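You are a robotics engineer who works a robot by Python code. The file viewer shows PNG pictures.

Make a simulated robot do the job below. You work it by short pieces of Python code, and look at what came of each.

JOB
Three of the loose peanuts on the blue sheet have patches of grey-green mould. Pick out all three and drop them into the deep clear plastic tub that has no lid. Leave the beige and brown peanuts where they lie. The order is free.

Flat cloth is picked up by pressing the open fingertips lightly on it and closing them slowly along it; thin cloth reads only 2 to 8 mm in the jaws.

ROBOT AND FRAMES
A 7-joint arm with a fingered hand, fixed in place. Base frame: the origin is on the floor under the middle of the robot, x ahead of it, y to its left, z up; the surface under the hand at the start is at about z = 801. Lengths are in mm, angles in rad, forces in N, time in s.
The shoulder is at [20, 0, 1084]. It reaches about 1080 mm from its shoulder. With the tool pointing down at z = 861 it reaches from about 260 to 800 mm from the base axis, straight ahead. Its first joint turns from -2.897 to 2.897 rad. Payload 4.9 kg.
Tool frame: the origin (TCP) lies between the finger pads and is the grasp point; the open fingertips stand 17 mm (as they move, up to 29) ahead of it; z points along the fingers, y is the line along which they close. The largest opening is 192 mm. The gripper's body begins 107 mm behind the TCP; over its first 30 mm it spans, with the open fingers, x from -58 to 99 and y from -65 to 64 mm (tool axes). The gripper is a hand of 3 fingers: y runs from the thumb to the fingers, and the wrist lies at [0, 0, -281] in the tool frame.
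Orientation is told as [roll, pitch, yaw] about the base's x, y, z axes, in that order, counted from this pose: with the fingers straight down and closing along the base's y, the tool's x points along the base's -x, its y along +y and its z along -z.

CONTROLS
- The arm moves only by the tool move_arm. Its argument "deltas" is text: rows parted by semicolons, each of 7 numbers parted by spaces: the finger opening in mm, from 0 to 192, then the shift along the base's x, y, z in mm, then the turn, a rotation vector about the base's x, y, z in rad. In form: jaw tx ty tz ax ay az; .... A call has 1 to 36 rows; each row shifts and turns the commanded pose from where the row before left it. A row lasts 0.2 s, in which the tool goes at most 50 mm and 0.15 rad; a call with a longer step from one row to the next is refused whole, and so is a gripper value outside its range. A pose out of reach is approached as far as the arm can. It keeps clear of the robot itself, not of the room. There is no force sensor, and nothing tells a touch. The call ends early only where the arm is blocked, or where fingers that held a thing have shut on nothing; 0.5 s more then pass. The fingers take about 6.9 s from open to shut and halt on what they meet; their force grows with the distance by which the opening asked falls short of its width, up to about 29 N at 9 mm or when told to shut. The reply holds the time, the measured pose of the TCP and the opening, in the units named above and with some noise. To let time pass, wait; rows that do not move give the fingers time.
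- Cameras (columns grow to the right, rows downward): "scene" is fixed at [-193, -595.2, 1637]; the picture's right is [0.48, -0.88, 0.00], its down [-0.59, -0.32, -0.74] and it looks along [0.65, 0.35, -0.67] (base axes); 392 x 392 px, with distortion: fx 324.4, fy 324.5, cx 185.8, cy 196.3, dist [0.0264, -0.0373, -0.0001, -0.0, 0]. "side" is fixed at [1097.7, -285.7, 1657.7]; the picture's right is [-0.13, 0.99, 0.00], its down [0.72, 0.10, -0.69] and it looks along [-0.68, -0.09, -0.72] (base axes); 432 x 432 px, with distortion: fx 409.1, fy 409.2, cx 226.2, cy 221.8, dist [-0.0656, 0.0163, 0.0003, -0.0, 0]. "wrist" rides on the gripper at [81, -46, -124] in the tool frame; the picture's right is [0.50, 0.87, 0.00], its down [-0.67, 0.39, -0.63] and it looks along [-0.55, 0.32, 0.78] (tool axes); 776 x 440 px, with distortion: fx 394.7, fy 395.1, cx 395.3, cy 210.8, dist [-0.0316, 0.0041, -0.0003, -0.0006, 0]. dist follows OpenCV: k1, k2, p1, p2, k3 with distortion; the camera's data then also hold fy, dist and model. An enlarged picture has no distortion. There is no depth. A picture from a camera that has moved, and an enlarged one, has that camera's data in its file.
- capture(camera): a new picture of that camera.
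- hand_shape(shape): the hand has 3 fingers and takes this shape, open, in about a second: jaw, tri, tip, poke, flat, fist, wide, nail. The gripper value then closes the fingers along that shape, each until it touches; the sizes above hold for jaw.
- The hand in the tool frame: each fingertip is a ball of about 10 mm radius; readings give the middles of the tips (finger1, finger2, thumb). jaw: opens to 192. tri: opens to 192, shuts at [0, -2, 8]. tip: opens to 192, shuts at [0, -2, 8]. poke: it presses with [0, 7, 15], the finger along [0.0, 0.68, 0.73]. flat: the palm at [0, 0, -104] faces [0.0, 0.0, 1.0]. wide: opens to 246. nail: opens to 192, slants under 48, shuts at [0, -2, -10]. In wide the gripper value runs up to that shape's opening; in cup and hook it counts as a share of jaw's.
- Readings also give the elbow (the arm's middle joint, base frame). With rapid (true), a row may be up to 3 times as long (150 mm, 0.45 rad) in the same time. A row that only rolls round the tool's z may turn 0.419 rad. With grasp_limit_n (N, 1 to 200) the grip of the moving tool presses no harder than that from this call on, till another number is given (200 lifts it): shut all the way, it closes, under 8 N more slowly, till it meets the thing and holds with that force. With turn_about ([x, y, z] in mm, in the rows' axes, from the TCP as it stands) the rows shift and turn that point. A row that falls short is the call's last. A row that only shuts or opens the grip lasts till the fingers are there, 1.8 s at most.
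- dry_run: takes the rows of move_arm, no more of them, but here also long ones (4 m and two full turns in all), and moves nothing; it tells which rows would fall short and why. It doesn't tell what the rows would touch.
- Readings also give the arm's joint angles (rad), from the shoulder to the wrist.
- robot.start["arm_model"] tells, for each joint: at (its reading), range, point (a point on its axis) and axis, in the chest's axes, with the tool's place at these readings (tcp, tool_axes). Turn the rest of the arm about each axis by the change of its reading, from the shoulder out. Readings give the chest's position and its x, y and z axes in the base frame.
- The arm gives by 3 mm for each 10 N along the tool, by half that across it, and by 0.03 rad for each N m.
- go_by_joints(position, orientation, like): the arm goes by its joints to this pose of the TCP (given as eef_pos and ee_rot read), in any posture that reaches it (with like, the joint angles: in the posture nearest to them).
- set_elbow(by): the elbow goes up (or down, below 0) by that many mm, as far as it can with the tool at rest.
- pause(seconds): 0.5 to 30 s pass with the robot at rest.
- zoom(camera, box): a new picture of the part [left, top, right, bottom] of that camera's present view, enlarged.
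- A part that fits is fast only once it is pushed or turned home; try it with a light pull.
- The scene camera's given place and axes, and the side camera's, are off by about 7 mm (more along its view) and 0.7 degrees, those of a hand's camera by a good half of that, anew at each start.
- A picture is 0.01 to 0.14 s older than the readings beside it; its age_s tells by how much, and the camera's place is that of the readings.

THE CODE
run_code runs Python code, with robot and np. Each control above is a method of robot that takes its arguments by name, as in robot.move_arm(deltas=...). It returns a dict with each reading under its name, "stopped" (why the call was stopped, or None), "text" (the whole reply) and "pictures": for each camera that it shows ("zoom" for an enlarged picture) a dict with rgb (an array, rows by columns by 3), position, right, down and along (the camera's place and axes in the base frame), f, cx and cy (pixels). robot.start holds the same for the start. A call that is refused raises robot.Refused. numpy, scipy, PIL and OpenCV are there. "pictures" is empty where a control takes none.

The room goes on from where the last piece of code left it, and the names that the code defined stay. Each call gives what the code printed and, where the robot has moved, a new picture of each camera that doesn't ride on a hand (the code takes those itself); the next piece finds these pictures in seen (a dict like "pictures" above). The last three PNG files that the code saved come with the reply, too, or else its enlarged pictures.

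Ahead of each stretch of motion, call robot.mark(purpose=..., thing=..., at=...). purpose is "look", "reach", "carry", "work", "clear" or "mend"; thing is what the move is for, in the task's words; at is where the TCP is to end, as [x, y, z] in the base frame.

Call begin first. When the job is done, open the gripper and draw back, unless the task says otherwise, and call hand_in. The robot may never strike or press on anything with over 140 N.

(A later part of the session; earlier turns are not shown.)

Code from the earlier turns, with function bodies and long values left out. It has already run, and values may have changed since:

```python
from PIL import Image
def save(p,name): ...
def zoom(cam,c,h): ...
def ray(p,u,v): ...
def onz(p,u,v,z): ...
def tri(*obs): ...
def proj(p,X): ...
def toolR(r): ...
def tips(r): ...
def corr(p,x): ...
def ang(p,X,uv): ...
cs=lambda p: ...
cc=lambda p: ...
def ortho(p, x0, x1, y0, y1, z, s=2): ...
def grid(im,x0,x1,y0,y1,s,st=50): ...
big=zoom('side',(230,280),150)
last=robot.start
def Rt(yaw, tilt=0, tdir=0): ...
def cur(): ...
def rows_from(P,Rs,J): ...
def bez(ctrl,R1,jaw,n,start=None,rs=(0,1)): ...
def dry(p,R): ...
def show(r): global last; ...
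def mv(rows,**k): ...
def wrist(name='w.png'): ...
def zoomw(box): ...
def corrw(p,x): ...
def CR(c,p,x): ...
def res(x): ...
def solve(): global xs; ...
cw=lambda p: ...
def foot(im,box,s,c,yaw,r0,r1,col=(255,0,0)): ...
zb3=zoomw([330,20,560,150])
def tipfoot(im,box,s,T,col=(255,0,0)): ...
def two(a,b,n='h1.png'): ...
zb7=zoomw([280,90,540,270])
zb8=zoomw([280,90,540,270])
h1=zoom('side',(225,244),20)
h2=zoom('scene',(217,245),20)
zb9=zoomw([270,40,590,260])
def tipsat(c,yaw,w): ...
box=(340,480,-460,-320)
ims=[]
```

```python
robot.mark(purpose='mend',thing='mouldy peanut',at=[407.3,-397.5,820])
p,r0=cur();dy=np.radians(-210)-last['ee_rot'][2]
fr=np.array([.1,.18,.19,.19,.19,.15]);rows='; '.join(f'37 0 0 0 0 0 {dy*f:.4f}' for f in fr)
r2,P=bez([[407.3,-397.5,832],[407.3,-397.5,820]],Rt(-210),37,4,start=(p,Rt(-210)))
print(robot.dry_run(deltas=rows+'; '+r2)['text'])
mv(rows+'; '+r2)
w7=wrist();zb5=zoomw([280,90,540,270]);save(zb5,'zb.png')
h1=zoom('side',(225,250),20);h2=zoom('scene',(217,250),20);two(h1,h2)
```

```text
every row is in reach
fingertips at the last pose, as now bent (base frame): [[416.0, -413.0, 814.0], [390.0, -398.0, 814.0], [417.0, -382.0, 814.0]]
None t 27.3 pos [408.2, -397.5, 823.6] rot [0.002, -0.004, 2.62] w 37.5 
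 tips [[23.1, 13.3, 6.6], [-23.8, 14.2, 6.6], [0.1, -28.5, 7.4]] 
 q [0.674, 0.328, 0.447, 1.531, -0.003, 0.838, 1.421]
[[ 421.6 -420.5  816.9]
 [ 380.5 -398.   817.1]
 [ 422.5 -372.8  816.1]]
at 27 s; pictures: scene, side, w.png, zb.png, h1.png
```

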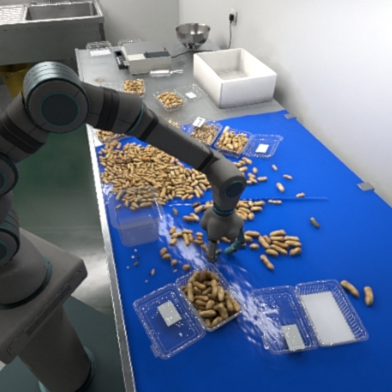

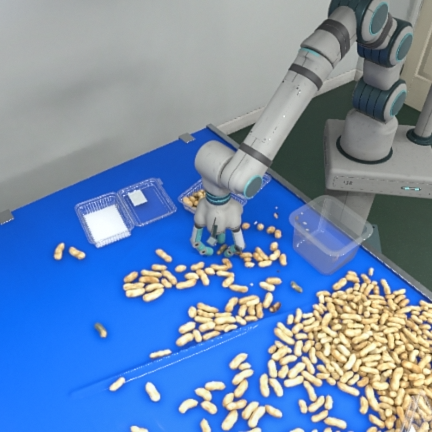

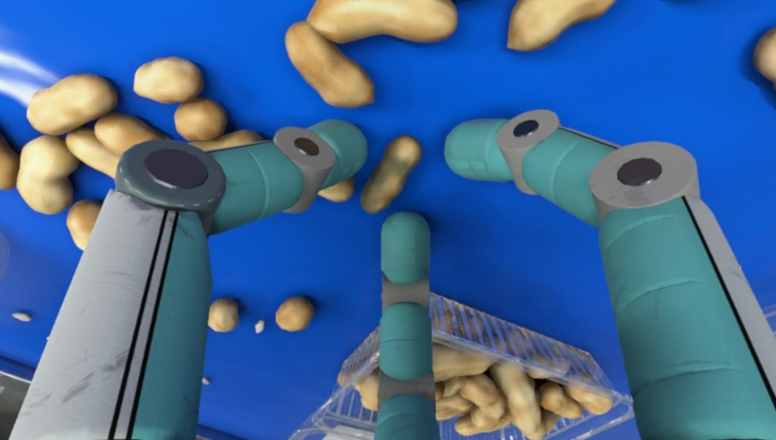

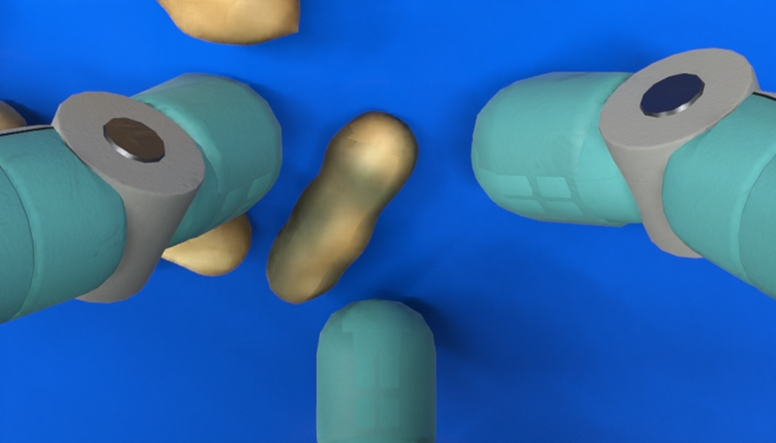

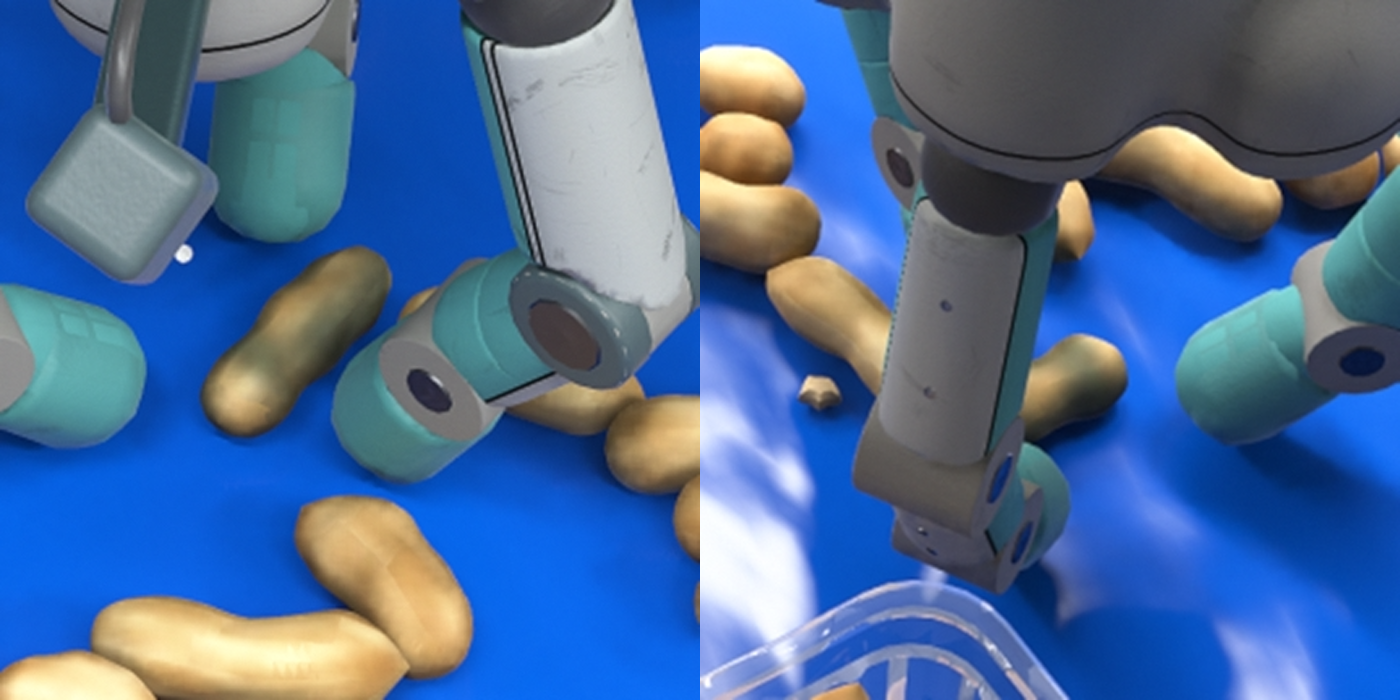

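```python
show(robot.pause(seconds=0.5))
w8=wrist();zb5=zoomw([280,90,540,270]);save(zb5,'zb.png')
print(w7['position'],w8['position'])
# peanut centre line height from two hand views with a wide base
print(tri((cw(zb5),374,152),(cw(zb7),424,245),(cs(h1),247*432/700,392*432/700),(cc(h2),385*432/700*392/432,376*392/700)))
print(tri((cw(zb5),374,152),(cw(zb7),424,245)))
```

```text
None t 27.8 pos [408.0, -397.4, 823.5] rot [0.002, -0.002, 2.62] w 37.2 
 tips [[23.1, 13.3, 6.6], [-24.7, 14.3, 7.4], [0.1, -28.5, 7.4]] 
 q [0.674, 0.328, 0.447, 1.532, -0.002, 0.838, 1.421]
[[ 421.4 -420.4  816.9]
 [ 379.4 -397.5  816.2]
 [ 422.3 -372.7  816. ]]
[ 502.5 -397.2  944.8] [ 502.3 -396.9  944.7]
(array([ 417.8, -396.3,  808.3]), [np.float64(2.0389619561617343), np.float64(1.0496607642336022), np.float64(2.2264912303707103), np.float64(0.6217244064625852)])
(array([ 418.7, -396.8,  805.8]), [np.float64(0.36179377683483266), np.float64(0.36179377683478137)])
at 28 s; pictures: scene, side, w.png, zb.png
```

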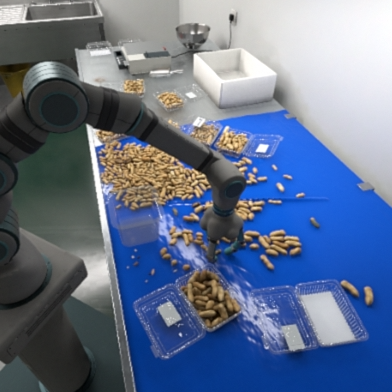

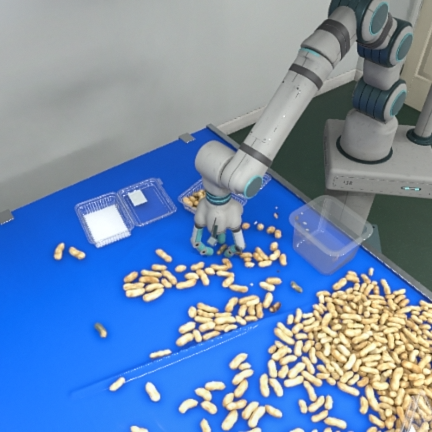

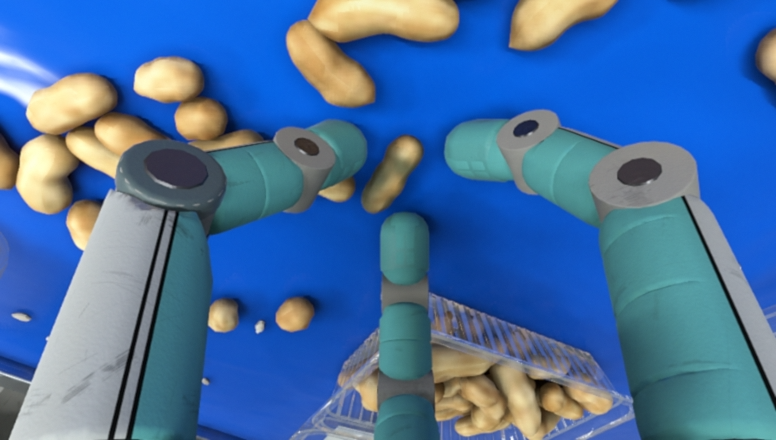

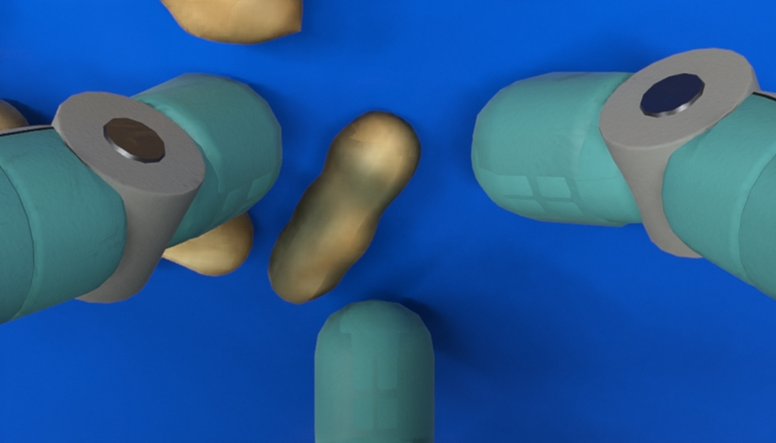

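```python
robot.mark(purpose='mend',thing='mouldy peanut',at=[406,-398,816.5])
mv('37 -1.5 -0.5 -4 0 0 0; 37 -0.5 0 -3 0 0 0')
zb5=zoomw([280,90,540,270]);save(zb5,'zb.png')
h1=zoom('side',(225,250),20);h2=zoom('scene',(217,250),20);two(h1,h2)
```

```text
None t 28.6 pos [406.7, -399.1, 819.1] rot [-0.002, -0.001, 2.622] w 38.3 
 tips [[23.1, 13.3, 6.6], [-23.7, 13.4, 7.5], [-0.1, -28.1, 7.3]] 
 q [0.677, 0.332, 0.449, 1.531, 0.002, 0.833, 1.414]
[[ 420.1 -422.1  812.5]
 [ 379.5 -398.9  811.6]
 [ 420.6 -374.6  811.9]]
at 29 s; pictures: scene, side, zb.png, h1.png
```

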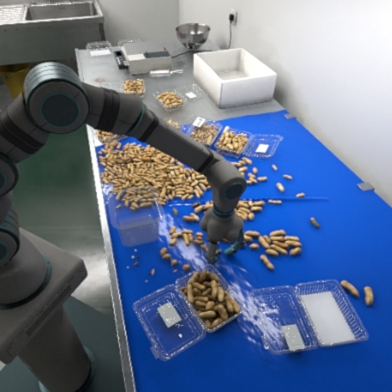

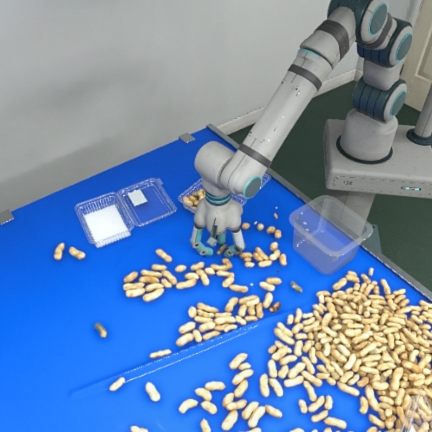

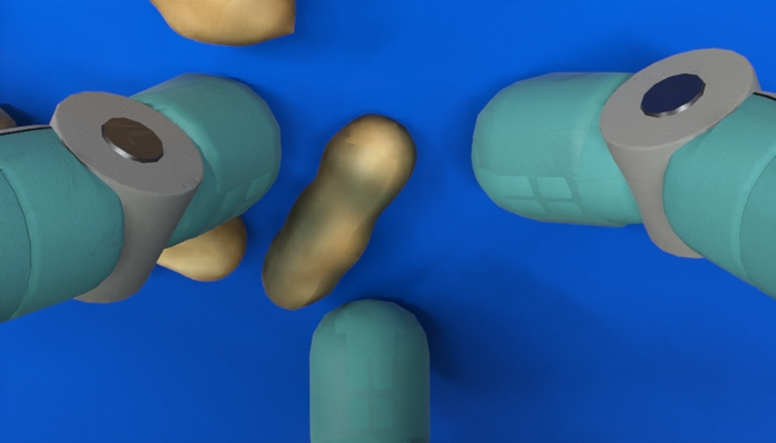

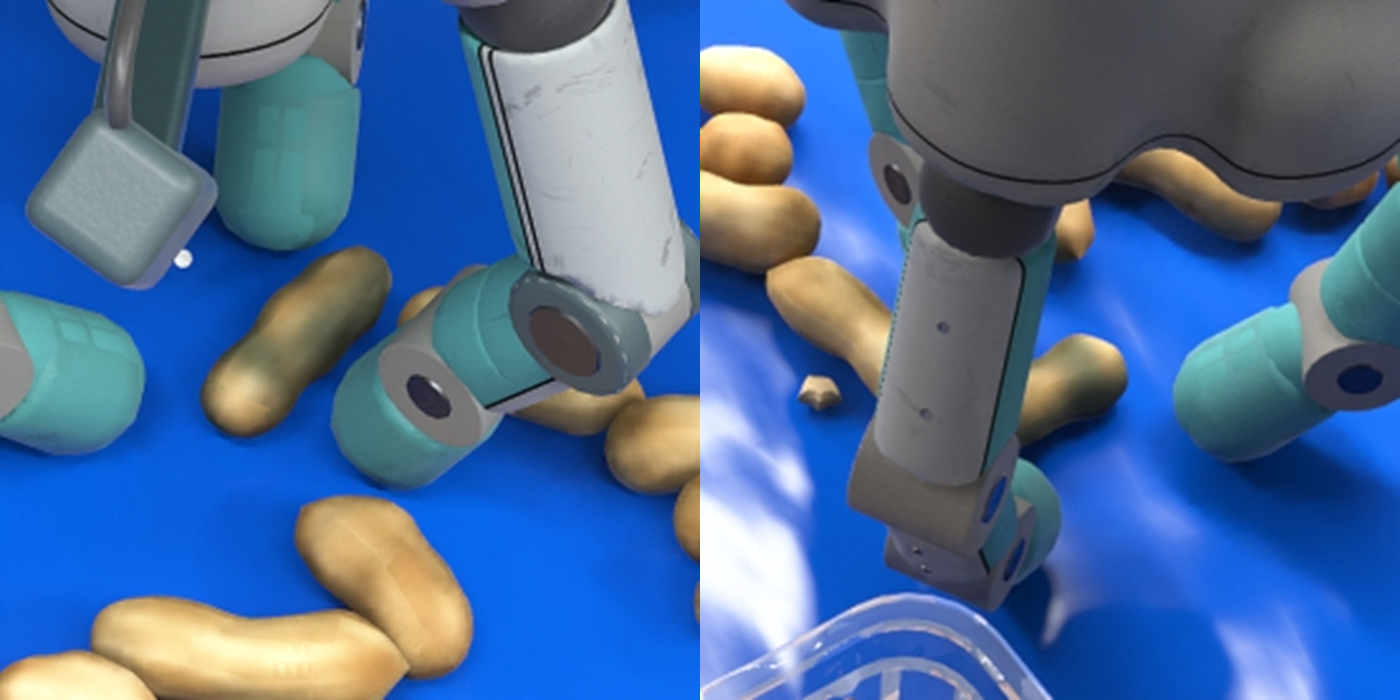

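```python
mv('0 0 0 0 0 0 0',grasp_limit_n=5)
g0=zoomw([320,115,490,225]);save(g0,'zb.png')
h1=zoom('side',(225,250),20);h2=zoom('scene',(217,250),20);two(h1,h2)
```

```text
None t 30.2 pos [408.0, -399.6, 819.5] rot [-0.006, 0.003, 2.621] w 14.2 
 tips [[11.3, 7.3, 7.1], [-11.0, 8.0, 5.5], [0.6, -18.0, 7.7]] 
 q [0.679, 0.332, 0.449, 1.529, 0.009, 0.831, 1.407]
[[ 414.2 -411.5  812.4]
 [ 394.5 -401.   813.9]
 [ 417.5 -384.3  811.9]]
at 30 s; pictures: scene, side, zb.png, h1.png
```

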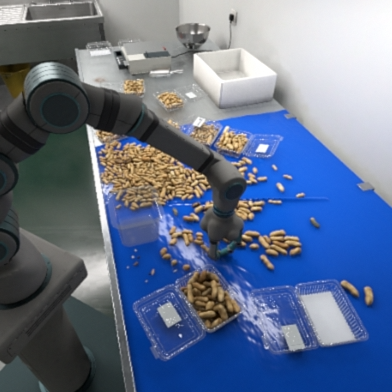

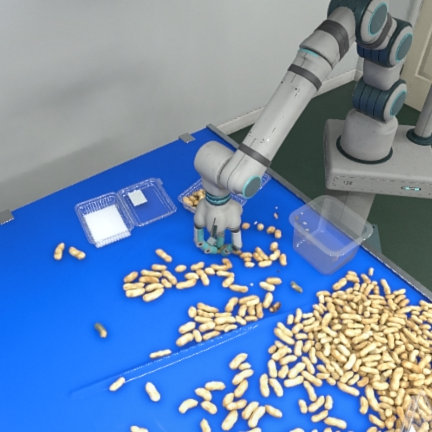

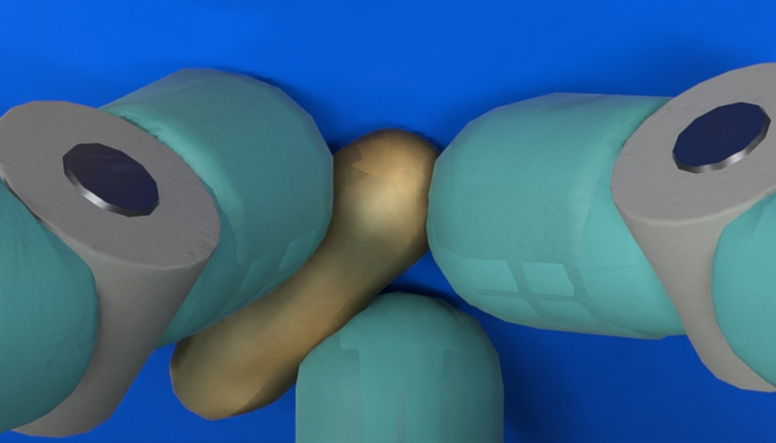

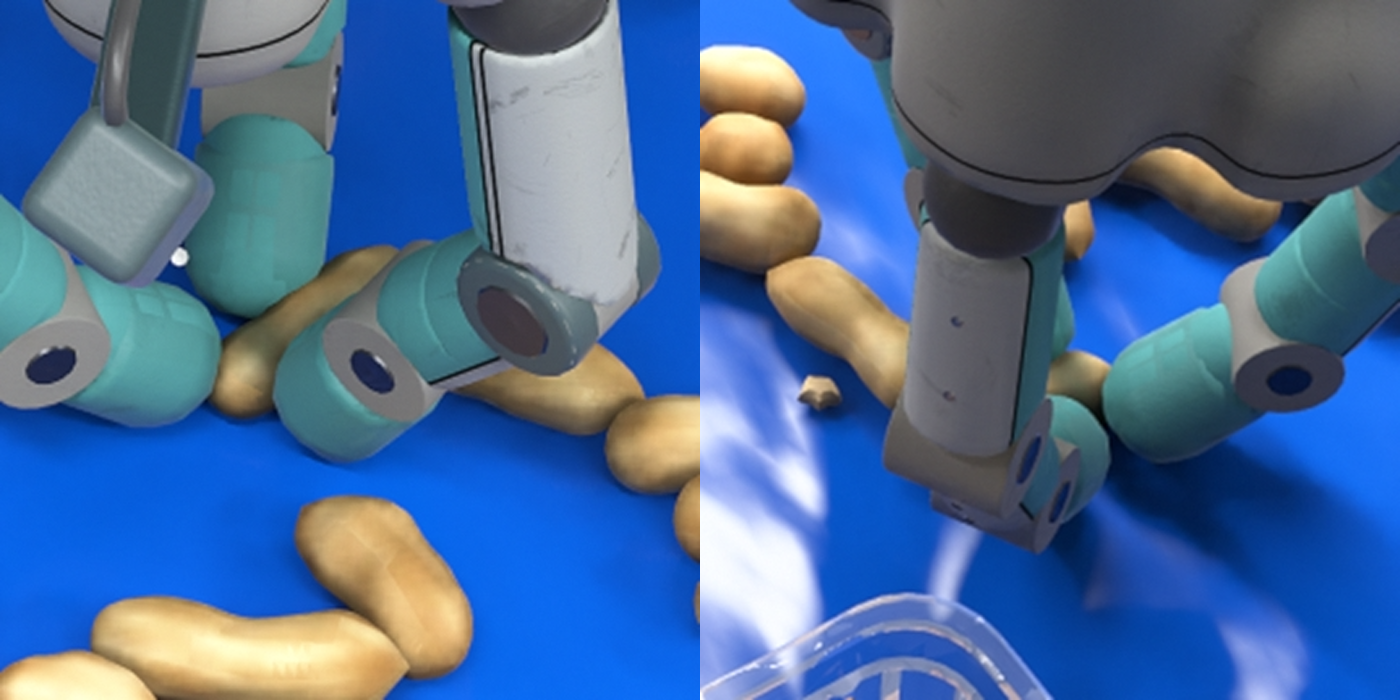

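```python
def tri3(g,a,h1,b,h2,c): 
    X,e=tri((cw(g),*a),(cs(h1),b[0]*432/700,b[1]*432/700),(cc(h2),(c[0]-700)*392/700,c[1]*392/700));return X,np.array(e)
print(tri3(g0,(388,185),h1,(256,378),h2,(1078,385)))
print(tri3(g0,(530,205),h1,(160,368),h2,(1165,403)))
print('px/mm wrist',g0['f']/((tips(last)[0]-cw(g0)['position'])@g0['along']),'side',h1['f']/((tips(last)[0]-h1['position'])@h1['along'])*700/432,'scene',h2['f']/((tips(last)[0]-h2['position'])@h2['along'])*700/392)
a=zoom('side',(221,250),10);b=zoom('scene',(221,252),10);two(a,b)
```

```text
(array([ 414.9, -396.8,  809.1]), array([2.9, 1.9, 1.3]))
(array([ 416.2, -411.6,  812.2]), array([1.3, 1.3, 0.1]))
px/mm wrist 10.23311068176902 side 6.54744068115103 scene 5.604954443701285
at 30 s; pictures: h1.png
```

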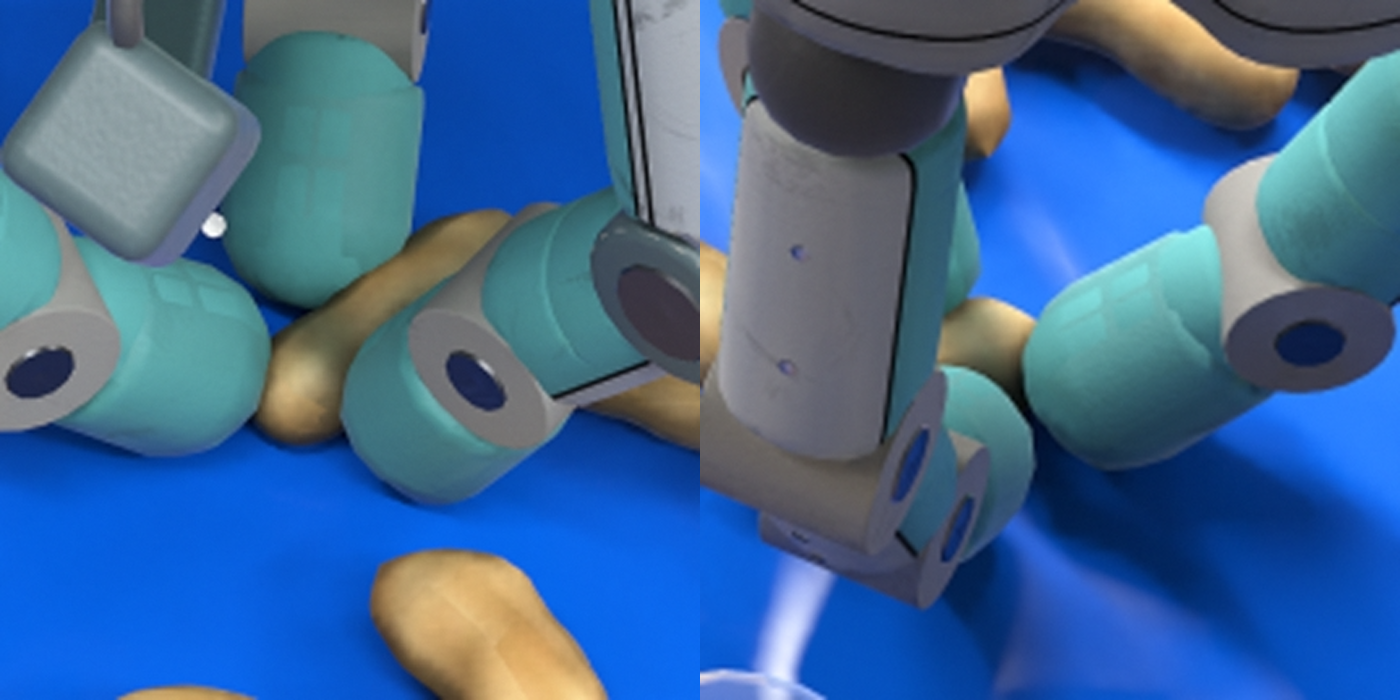

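```python
robot.mark(purpose='carry',thing='mouldy peanut',at=[372,-120,925])
mv('0 0 0 8 0 0 0; 0 0 0 8 0 0 0; 0 0 0 8 0 0 0; 0 0 0 8 0 0 0')
g1=zoomw([320,115,490,225]);save(g1,'zb.png')
a=zoom('side',(221,244),10);b=zoom('scene',(222,246),10);two(a,b)
```

```text
stopped in row 4: the held thing left the tool; the commanded pose is now the measured one t 31.5 pos [403.9, -398.5, 846.4] rot [0.002, -0.002, 2.62] w 0.1 
 tips [[8.1, 5.0, 9.0], [-8.8, 5.6, 8.5], [0.4, -9.6, 7.8]] 
 q [0.679, 0.291, 0.431, 1.541, -0.002, 0.878, 1.415]
[[ 408.4 -406.9  837.4]
 [ 393.5 -399.   837.9]
 [ 409.  -390.4  838.6]]
at 32 s; pictures: scene, side, zb.png, h1.png
```

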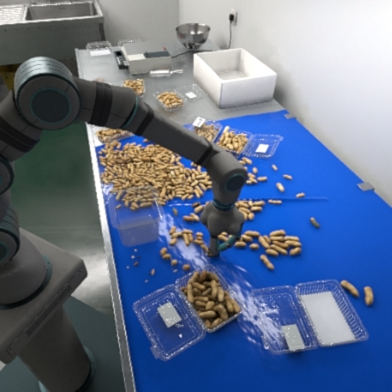

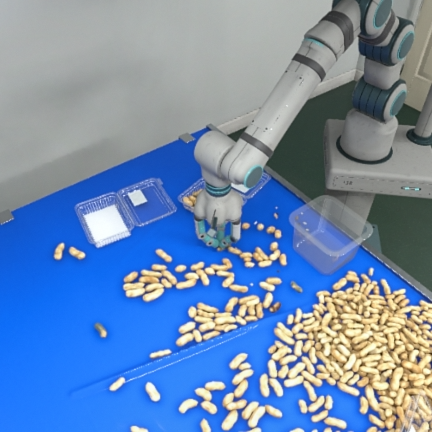

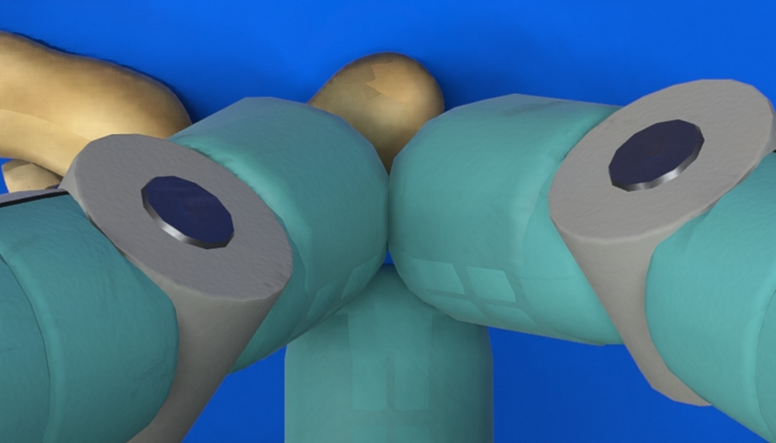

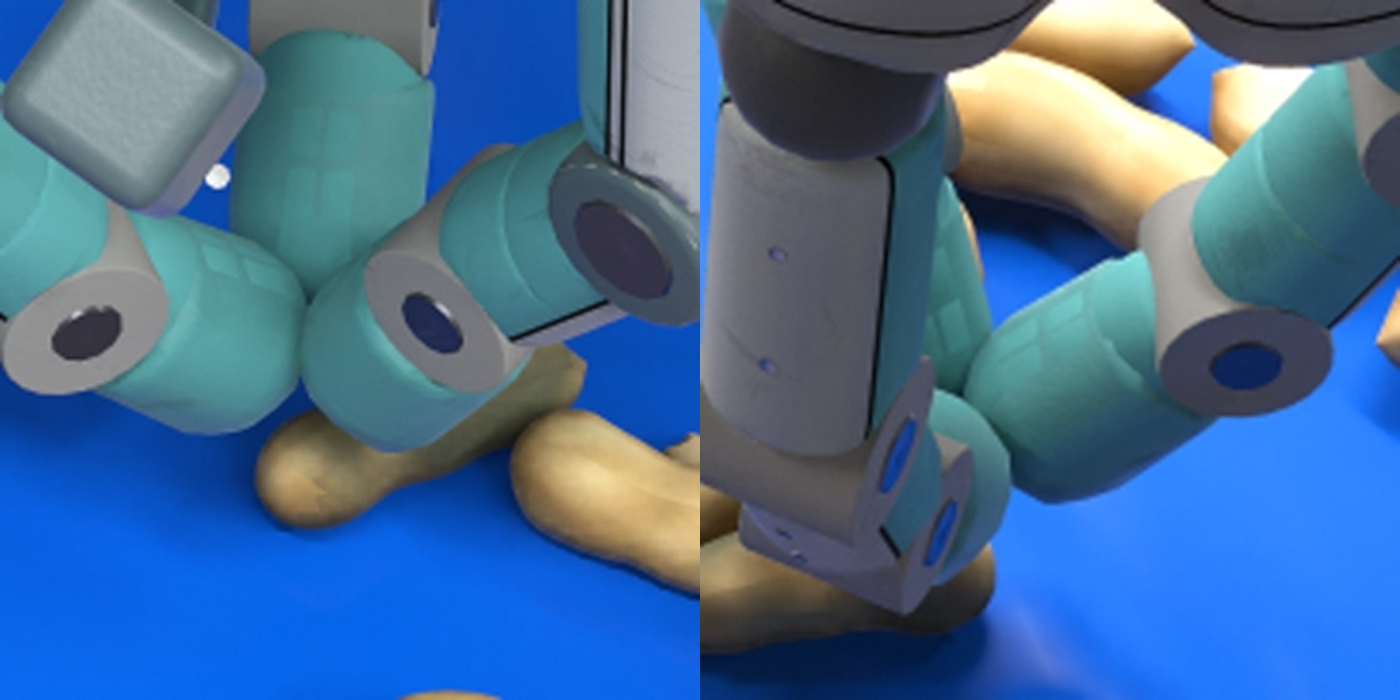

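```python
k=432/700
print('round',onz(cs(a),315*k,470*k,809.5),'point',onz(cs(a),570*k,350*k,809.5),'E1',onz(cs(a),572*k,470*k,810.5))
g2=zoomw([300,90,510,240]);save(g2,'zb.png')
a2=zoom('side',(225,248),22);b2=zoom('scene',(217,250),20);two(a2,b2)
box=(340,480,-460,-320)
Image.fromarray(np.hstack([grid(ortho(p,*box,809.5,5),*box,5,st=20) for p in [cs(a2),cc(b2)]])).save('o.png')
```

```text
round [ 404.3 -397.6  809.5] point [ 382.6 -371.1  809.5] E1 [ 401.2 -368.5  810.5]
at 32 s; pictures: zb.png, h1.png, o.png
```

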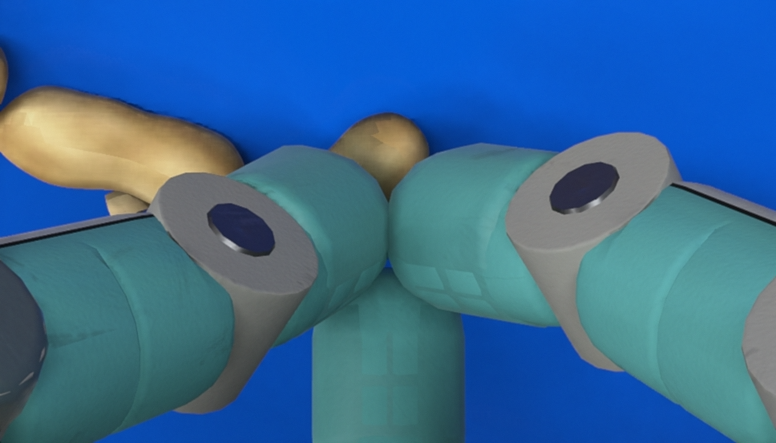

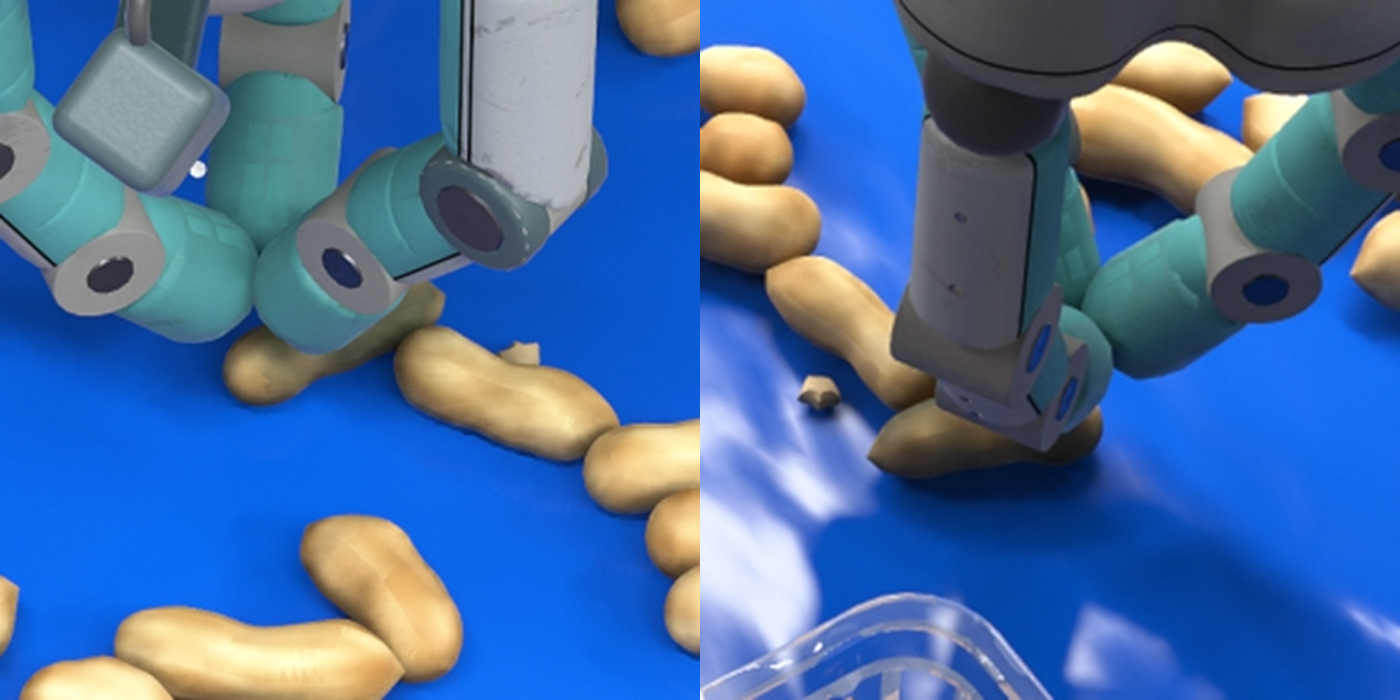

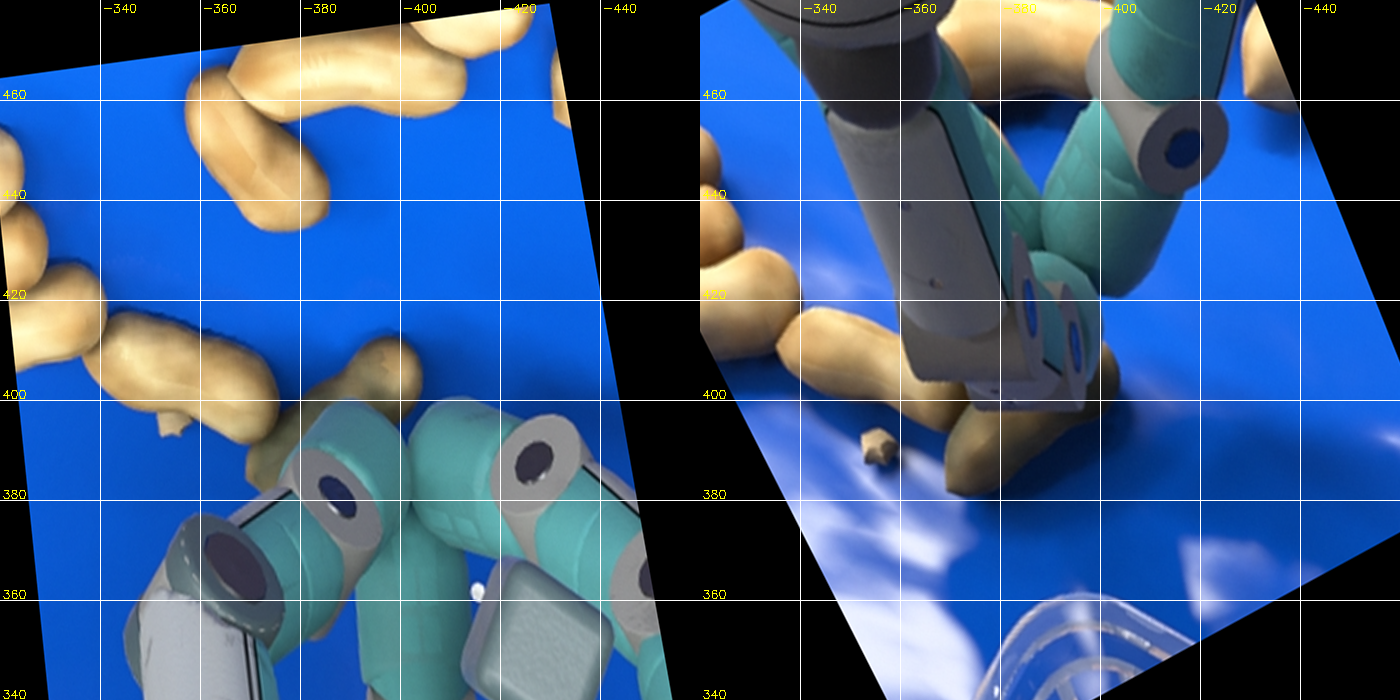

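```python
robot.mark(purpose='mend',thing='mouldy peanut',at=[400,-492,830])
mv('0 0.3 0.5 -9 0 0 0; 0 0 0.3 -6 0 0 0; 0 0 0 -3 0 0 0')
g2=zoomw([300,90,510,240]);save(g2,'zb.png')
a2=zoom('side',(222,248),16);b2=zoom('scene',(219,251),14);two(a2,b2)
```

```text
None t 32.5 pos [408.1, -397.8, 830.6] rot [0.0, -0.002, 2.62] w 0.1 
 tips [[6.8, 5.4, 9.7], [-8.4, 6.4, 7.9], [0.0, -8.8, 8.0]] 
 q [0.675, 0.314, 0.442, 1.536, 0.0, 0.852, 1.417]
[[ 411.3 -405.9  820.9]
 [ 397.6 -399.2  822.7]
 [ 412.5 -390.2  822.6]]
at 33 s; pictures: scene, side, zb.png, h1.png
```

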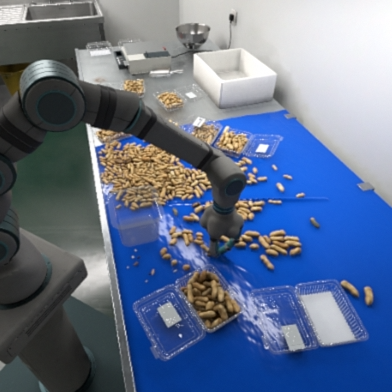

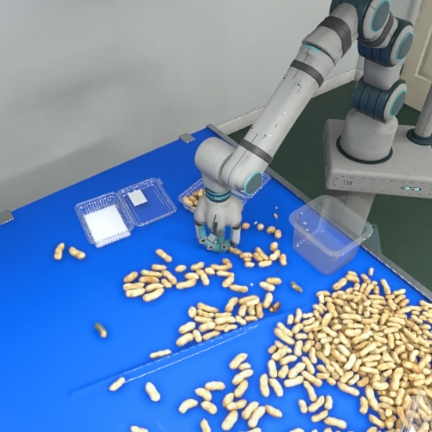

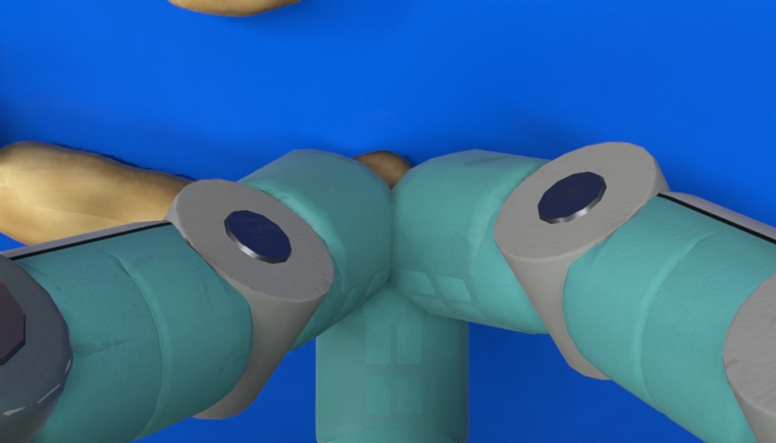

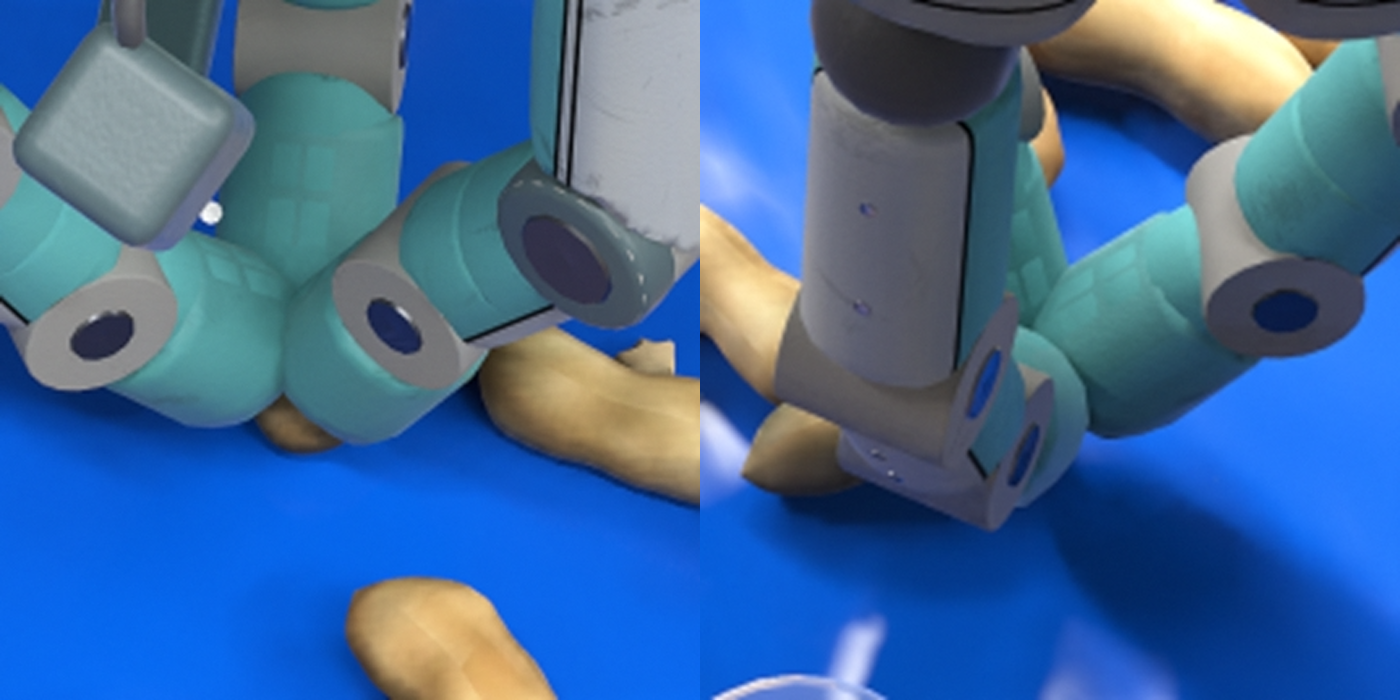

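```python
p,r0=cur()
rows,P=bez([[420,-430,829],[412,-460,829.3],[403,-492,829.6]],r0,0,8)
mv(rows)
g2=zoomw([300,90,510,240]);save(g2,'zb.png')
a2=zoom('side',(190,246),24);b2=zoom('scene',(242,263),22);two(a2,b2)
```

```text
None t 34.6 pos [402.1, -491.7, 828.7] rot [0.0, -0.002, 2.62] w 0.1 
 tips [[8.5, 3.4, 8.5], [-7.6, 4.3, 8.5], [0.0, -8.8, 8.0]] 
 q [0.801, 0.513, 0.38, 1.306, 0.0, 0.946, 1.29]
[[ 407.8 -498.9  820.2]
 [ 393.4 -491.6  820.2]
 [ 406.5 -484.1  820.7]]
at 35 s; pictures: scene, side, zb.png, h1.png
```

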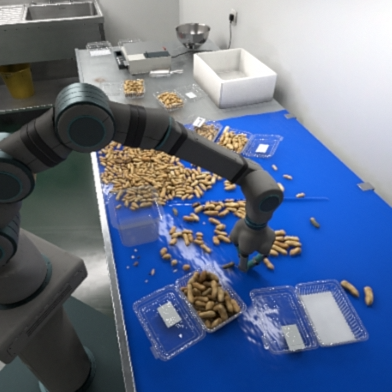

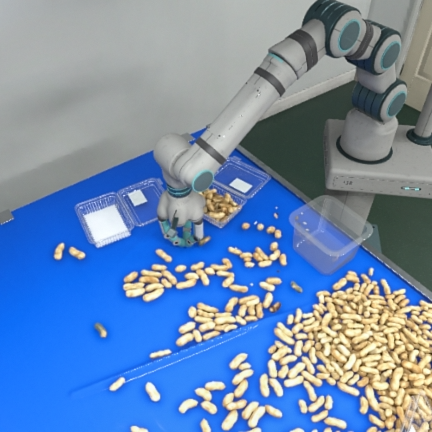

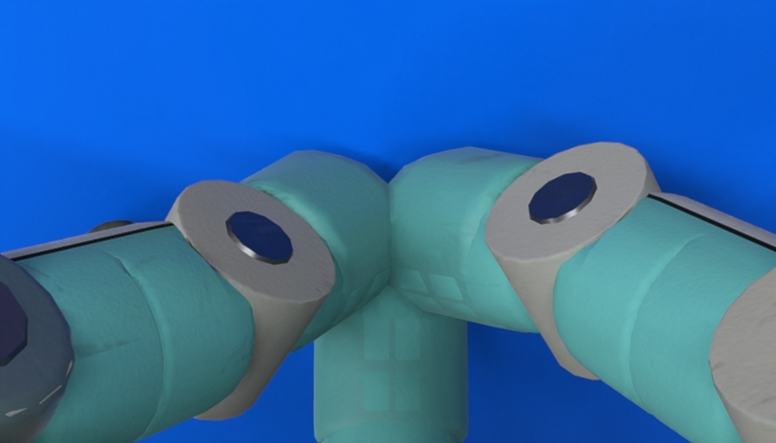

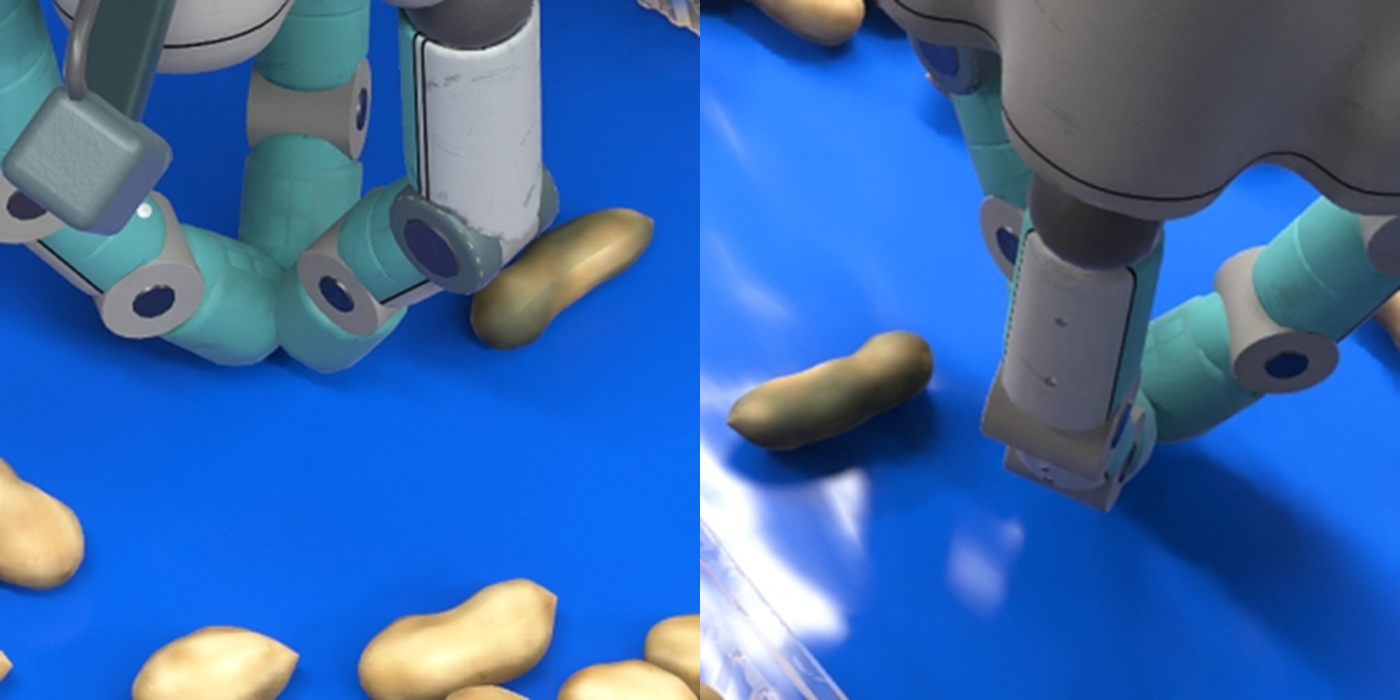

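```python
k=432/700;k2=392/700
e1=tri((cs(a2),655*k,222*k),(cc(b2),27*k2,422*k2))[0];e2=tri((cs(a2),508*k,314*k),(cc(b2),198*k2,365*k2))[0]
print(e1,e2)
u=(e2-e1)[:2];u/=np.linalg.norm(u);cB=(e1[:2]+e2[:2]+7*u)/2;axB=np.degrees(np.arctan2(u[1],u[0]));print(cB,axB)
H=cB+4.5*np.array([-u[1],u[0]]);print(H)
robot.mark(purpose='mend',thing='mouldy peanut',at=[H[0],H[1],801])
p,r0=cur()
rows,P=bez([[402,-491,880],[H[0]+8,H[1]-15,895]],r0,0,5)
mv(rows,grasp_limit_n=10)
show(robot.hand_shape(shape='nail'))
rows,P=bez([[H[0],H[1],890],[H[0],H[1],868]],Rt(axB),40,27)
print(robot.dry_run(deltas=rows)['text'])
mv(rows)
w9=wrist();zb9=zoomw([250,40,570,260])
box=(300,490,-535,-345)
Image.fromarray(np.hstack([foot(grid(ortho(p,*box,808,3.5),*box,3.5),box,3.5,H,axB,20,66) for p in [cw(w9),cs(big)]])).save('o.png')
```

```text
[ 365.8 -427.4  809.9] [ 392.8 -450.9  810.5]
[ 382.  -441.5] -41.10140626789419
[ 384.9 -438.1]
None t 36.1 pos [392.4, -453.8, 892.7] rot [0.002, 0.0, 2.62] w 0.1 
 tips [[7.7, 5.4, 9.5], [-7.6, 4.3, 8.5], [-0.2, -9.8, 8.3]] 
 q [0.766, 0.33, 0.374, 1.435, -0.002, 1.005, 1.328]
[[ 396.4 -462.3  883.2]
 [ 383.7 -453.8  884.2]
 [ 397.1 -445.2  884.4]]
None t 37.0 pos [392.6, -453.9, 892.6] rot [0.0, -0.002, 2.62] w 185.3 
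 tips [[89.3, 52.0, 8.4], [-86.9, 50.4, 10.6], [0.3, -102.4, 9.8]] 
 q [0.766, 0.332, 0.372, 1.433, -0.002, 1.007, 1.326]
[[ 444.1 -543.5  884. ]
 [ 292.1 -454.3  882.2]
 [ 443.9 -365.3  882.8]]
every row is in reach
fingertips at the last pose, as now bent (base frame): [[351.0, -339.0, 861.0], [484.0, -457.0, 860.0], [316.0, -515.0, 859.0]]
None t 42.9 pos [382.3, -439.0, 868.7] rot [0.004, 0.004, -0.717] w 39.2 
 tips [[25.2, 15.7, -9.5], [-25.0, 14.4, -10.0], [-0.1, -30.2, -9.2]] 
 q [0.759, 0.304, 0.415, 1.482, 0.005, 0.946, -1.614]
[[ 373.6 -410.7  878.4]
 [ 410.6 -444.6  878.7]
 [ 362.5 -461.9  877.8]]
at 43 s; pictures: scene, side, w.png, o.png
```

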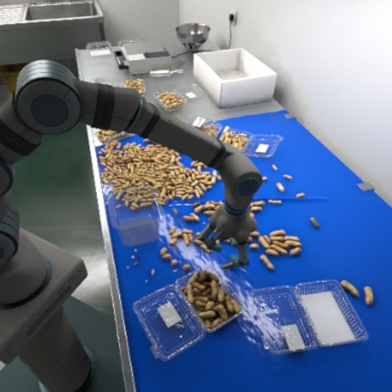

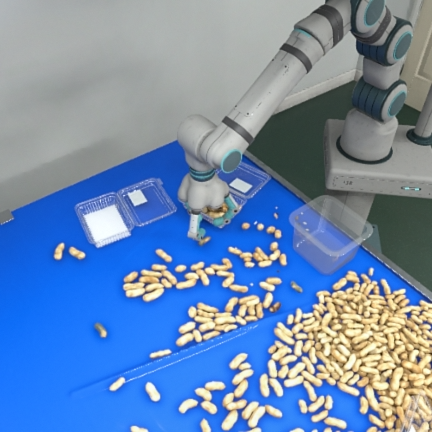

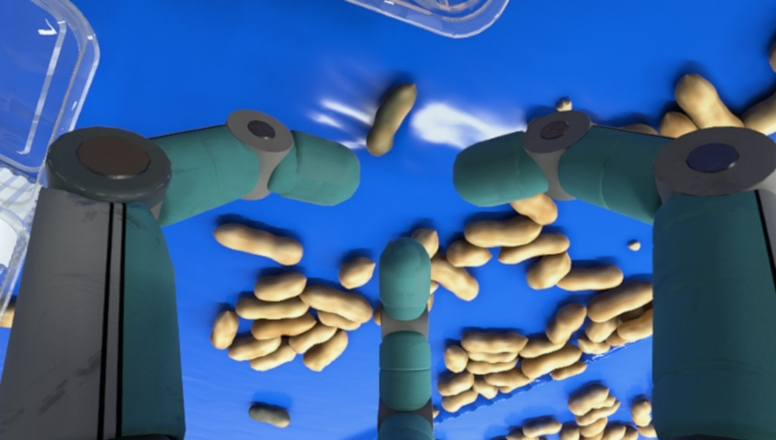

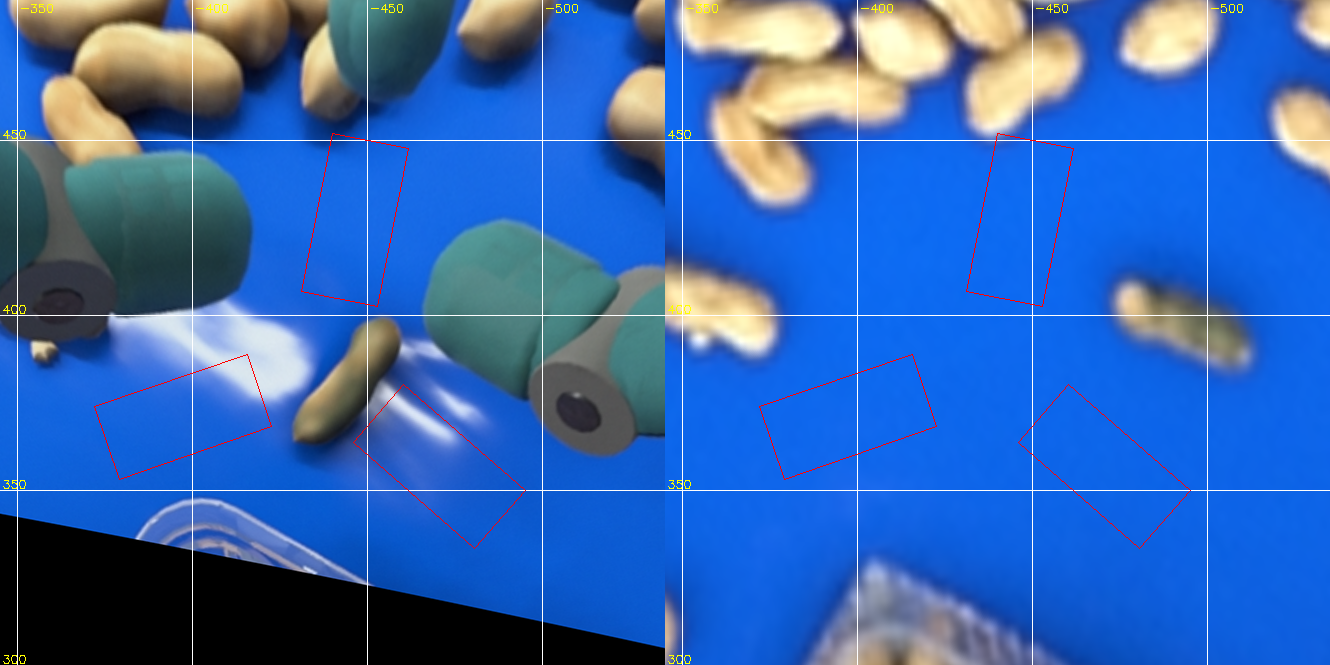

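```python
robot.mark(purpose='mend',thing='mouldy peanut',at=[383.6,-441,800])
rows,P=bez([[383.6,-441,835],[383.6,-441,798]],Rt(-40.5),40,8)
mv(rows)
g2=zoomw([280,110,540,290]);save(g2,'zb.png')
a2=zoom('side',(203,240),22);b2=zoom('scene',(228,264),20);two(a2,b2)
```

```text
None t 44.7 pos [386.0, -438.7, 798.8] rot [0.0, -0.002, -0.709] w 39.2 
 tips [[25.2, 15.7, -9.5], [-25.0, 14.4, -10.0], [-0.1, -30.2, -9.2]] 
 q [0.757, 0.391, 0.466, 1.463, 0.0, 0.82, -1.618]
[[ 377.1 -410.4  808.2]
 [ 414.3 -444.   808.8]
 [ 366.4 -461.7  808. ]]
at 45 s; pictures: scene, side, zb.png, h1.png
```

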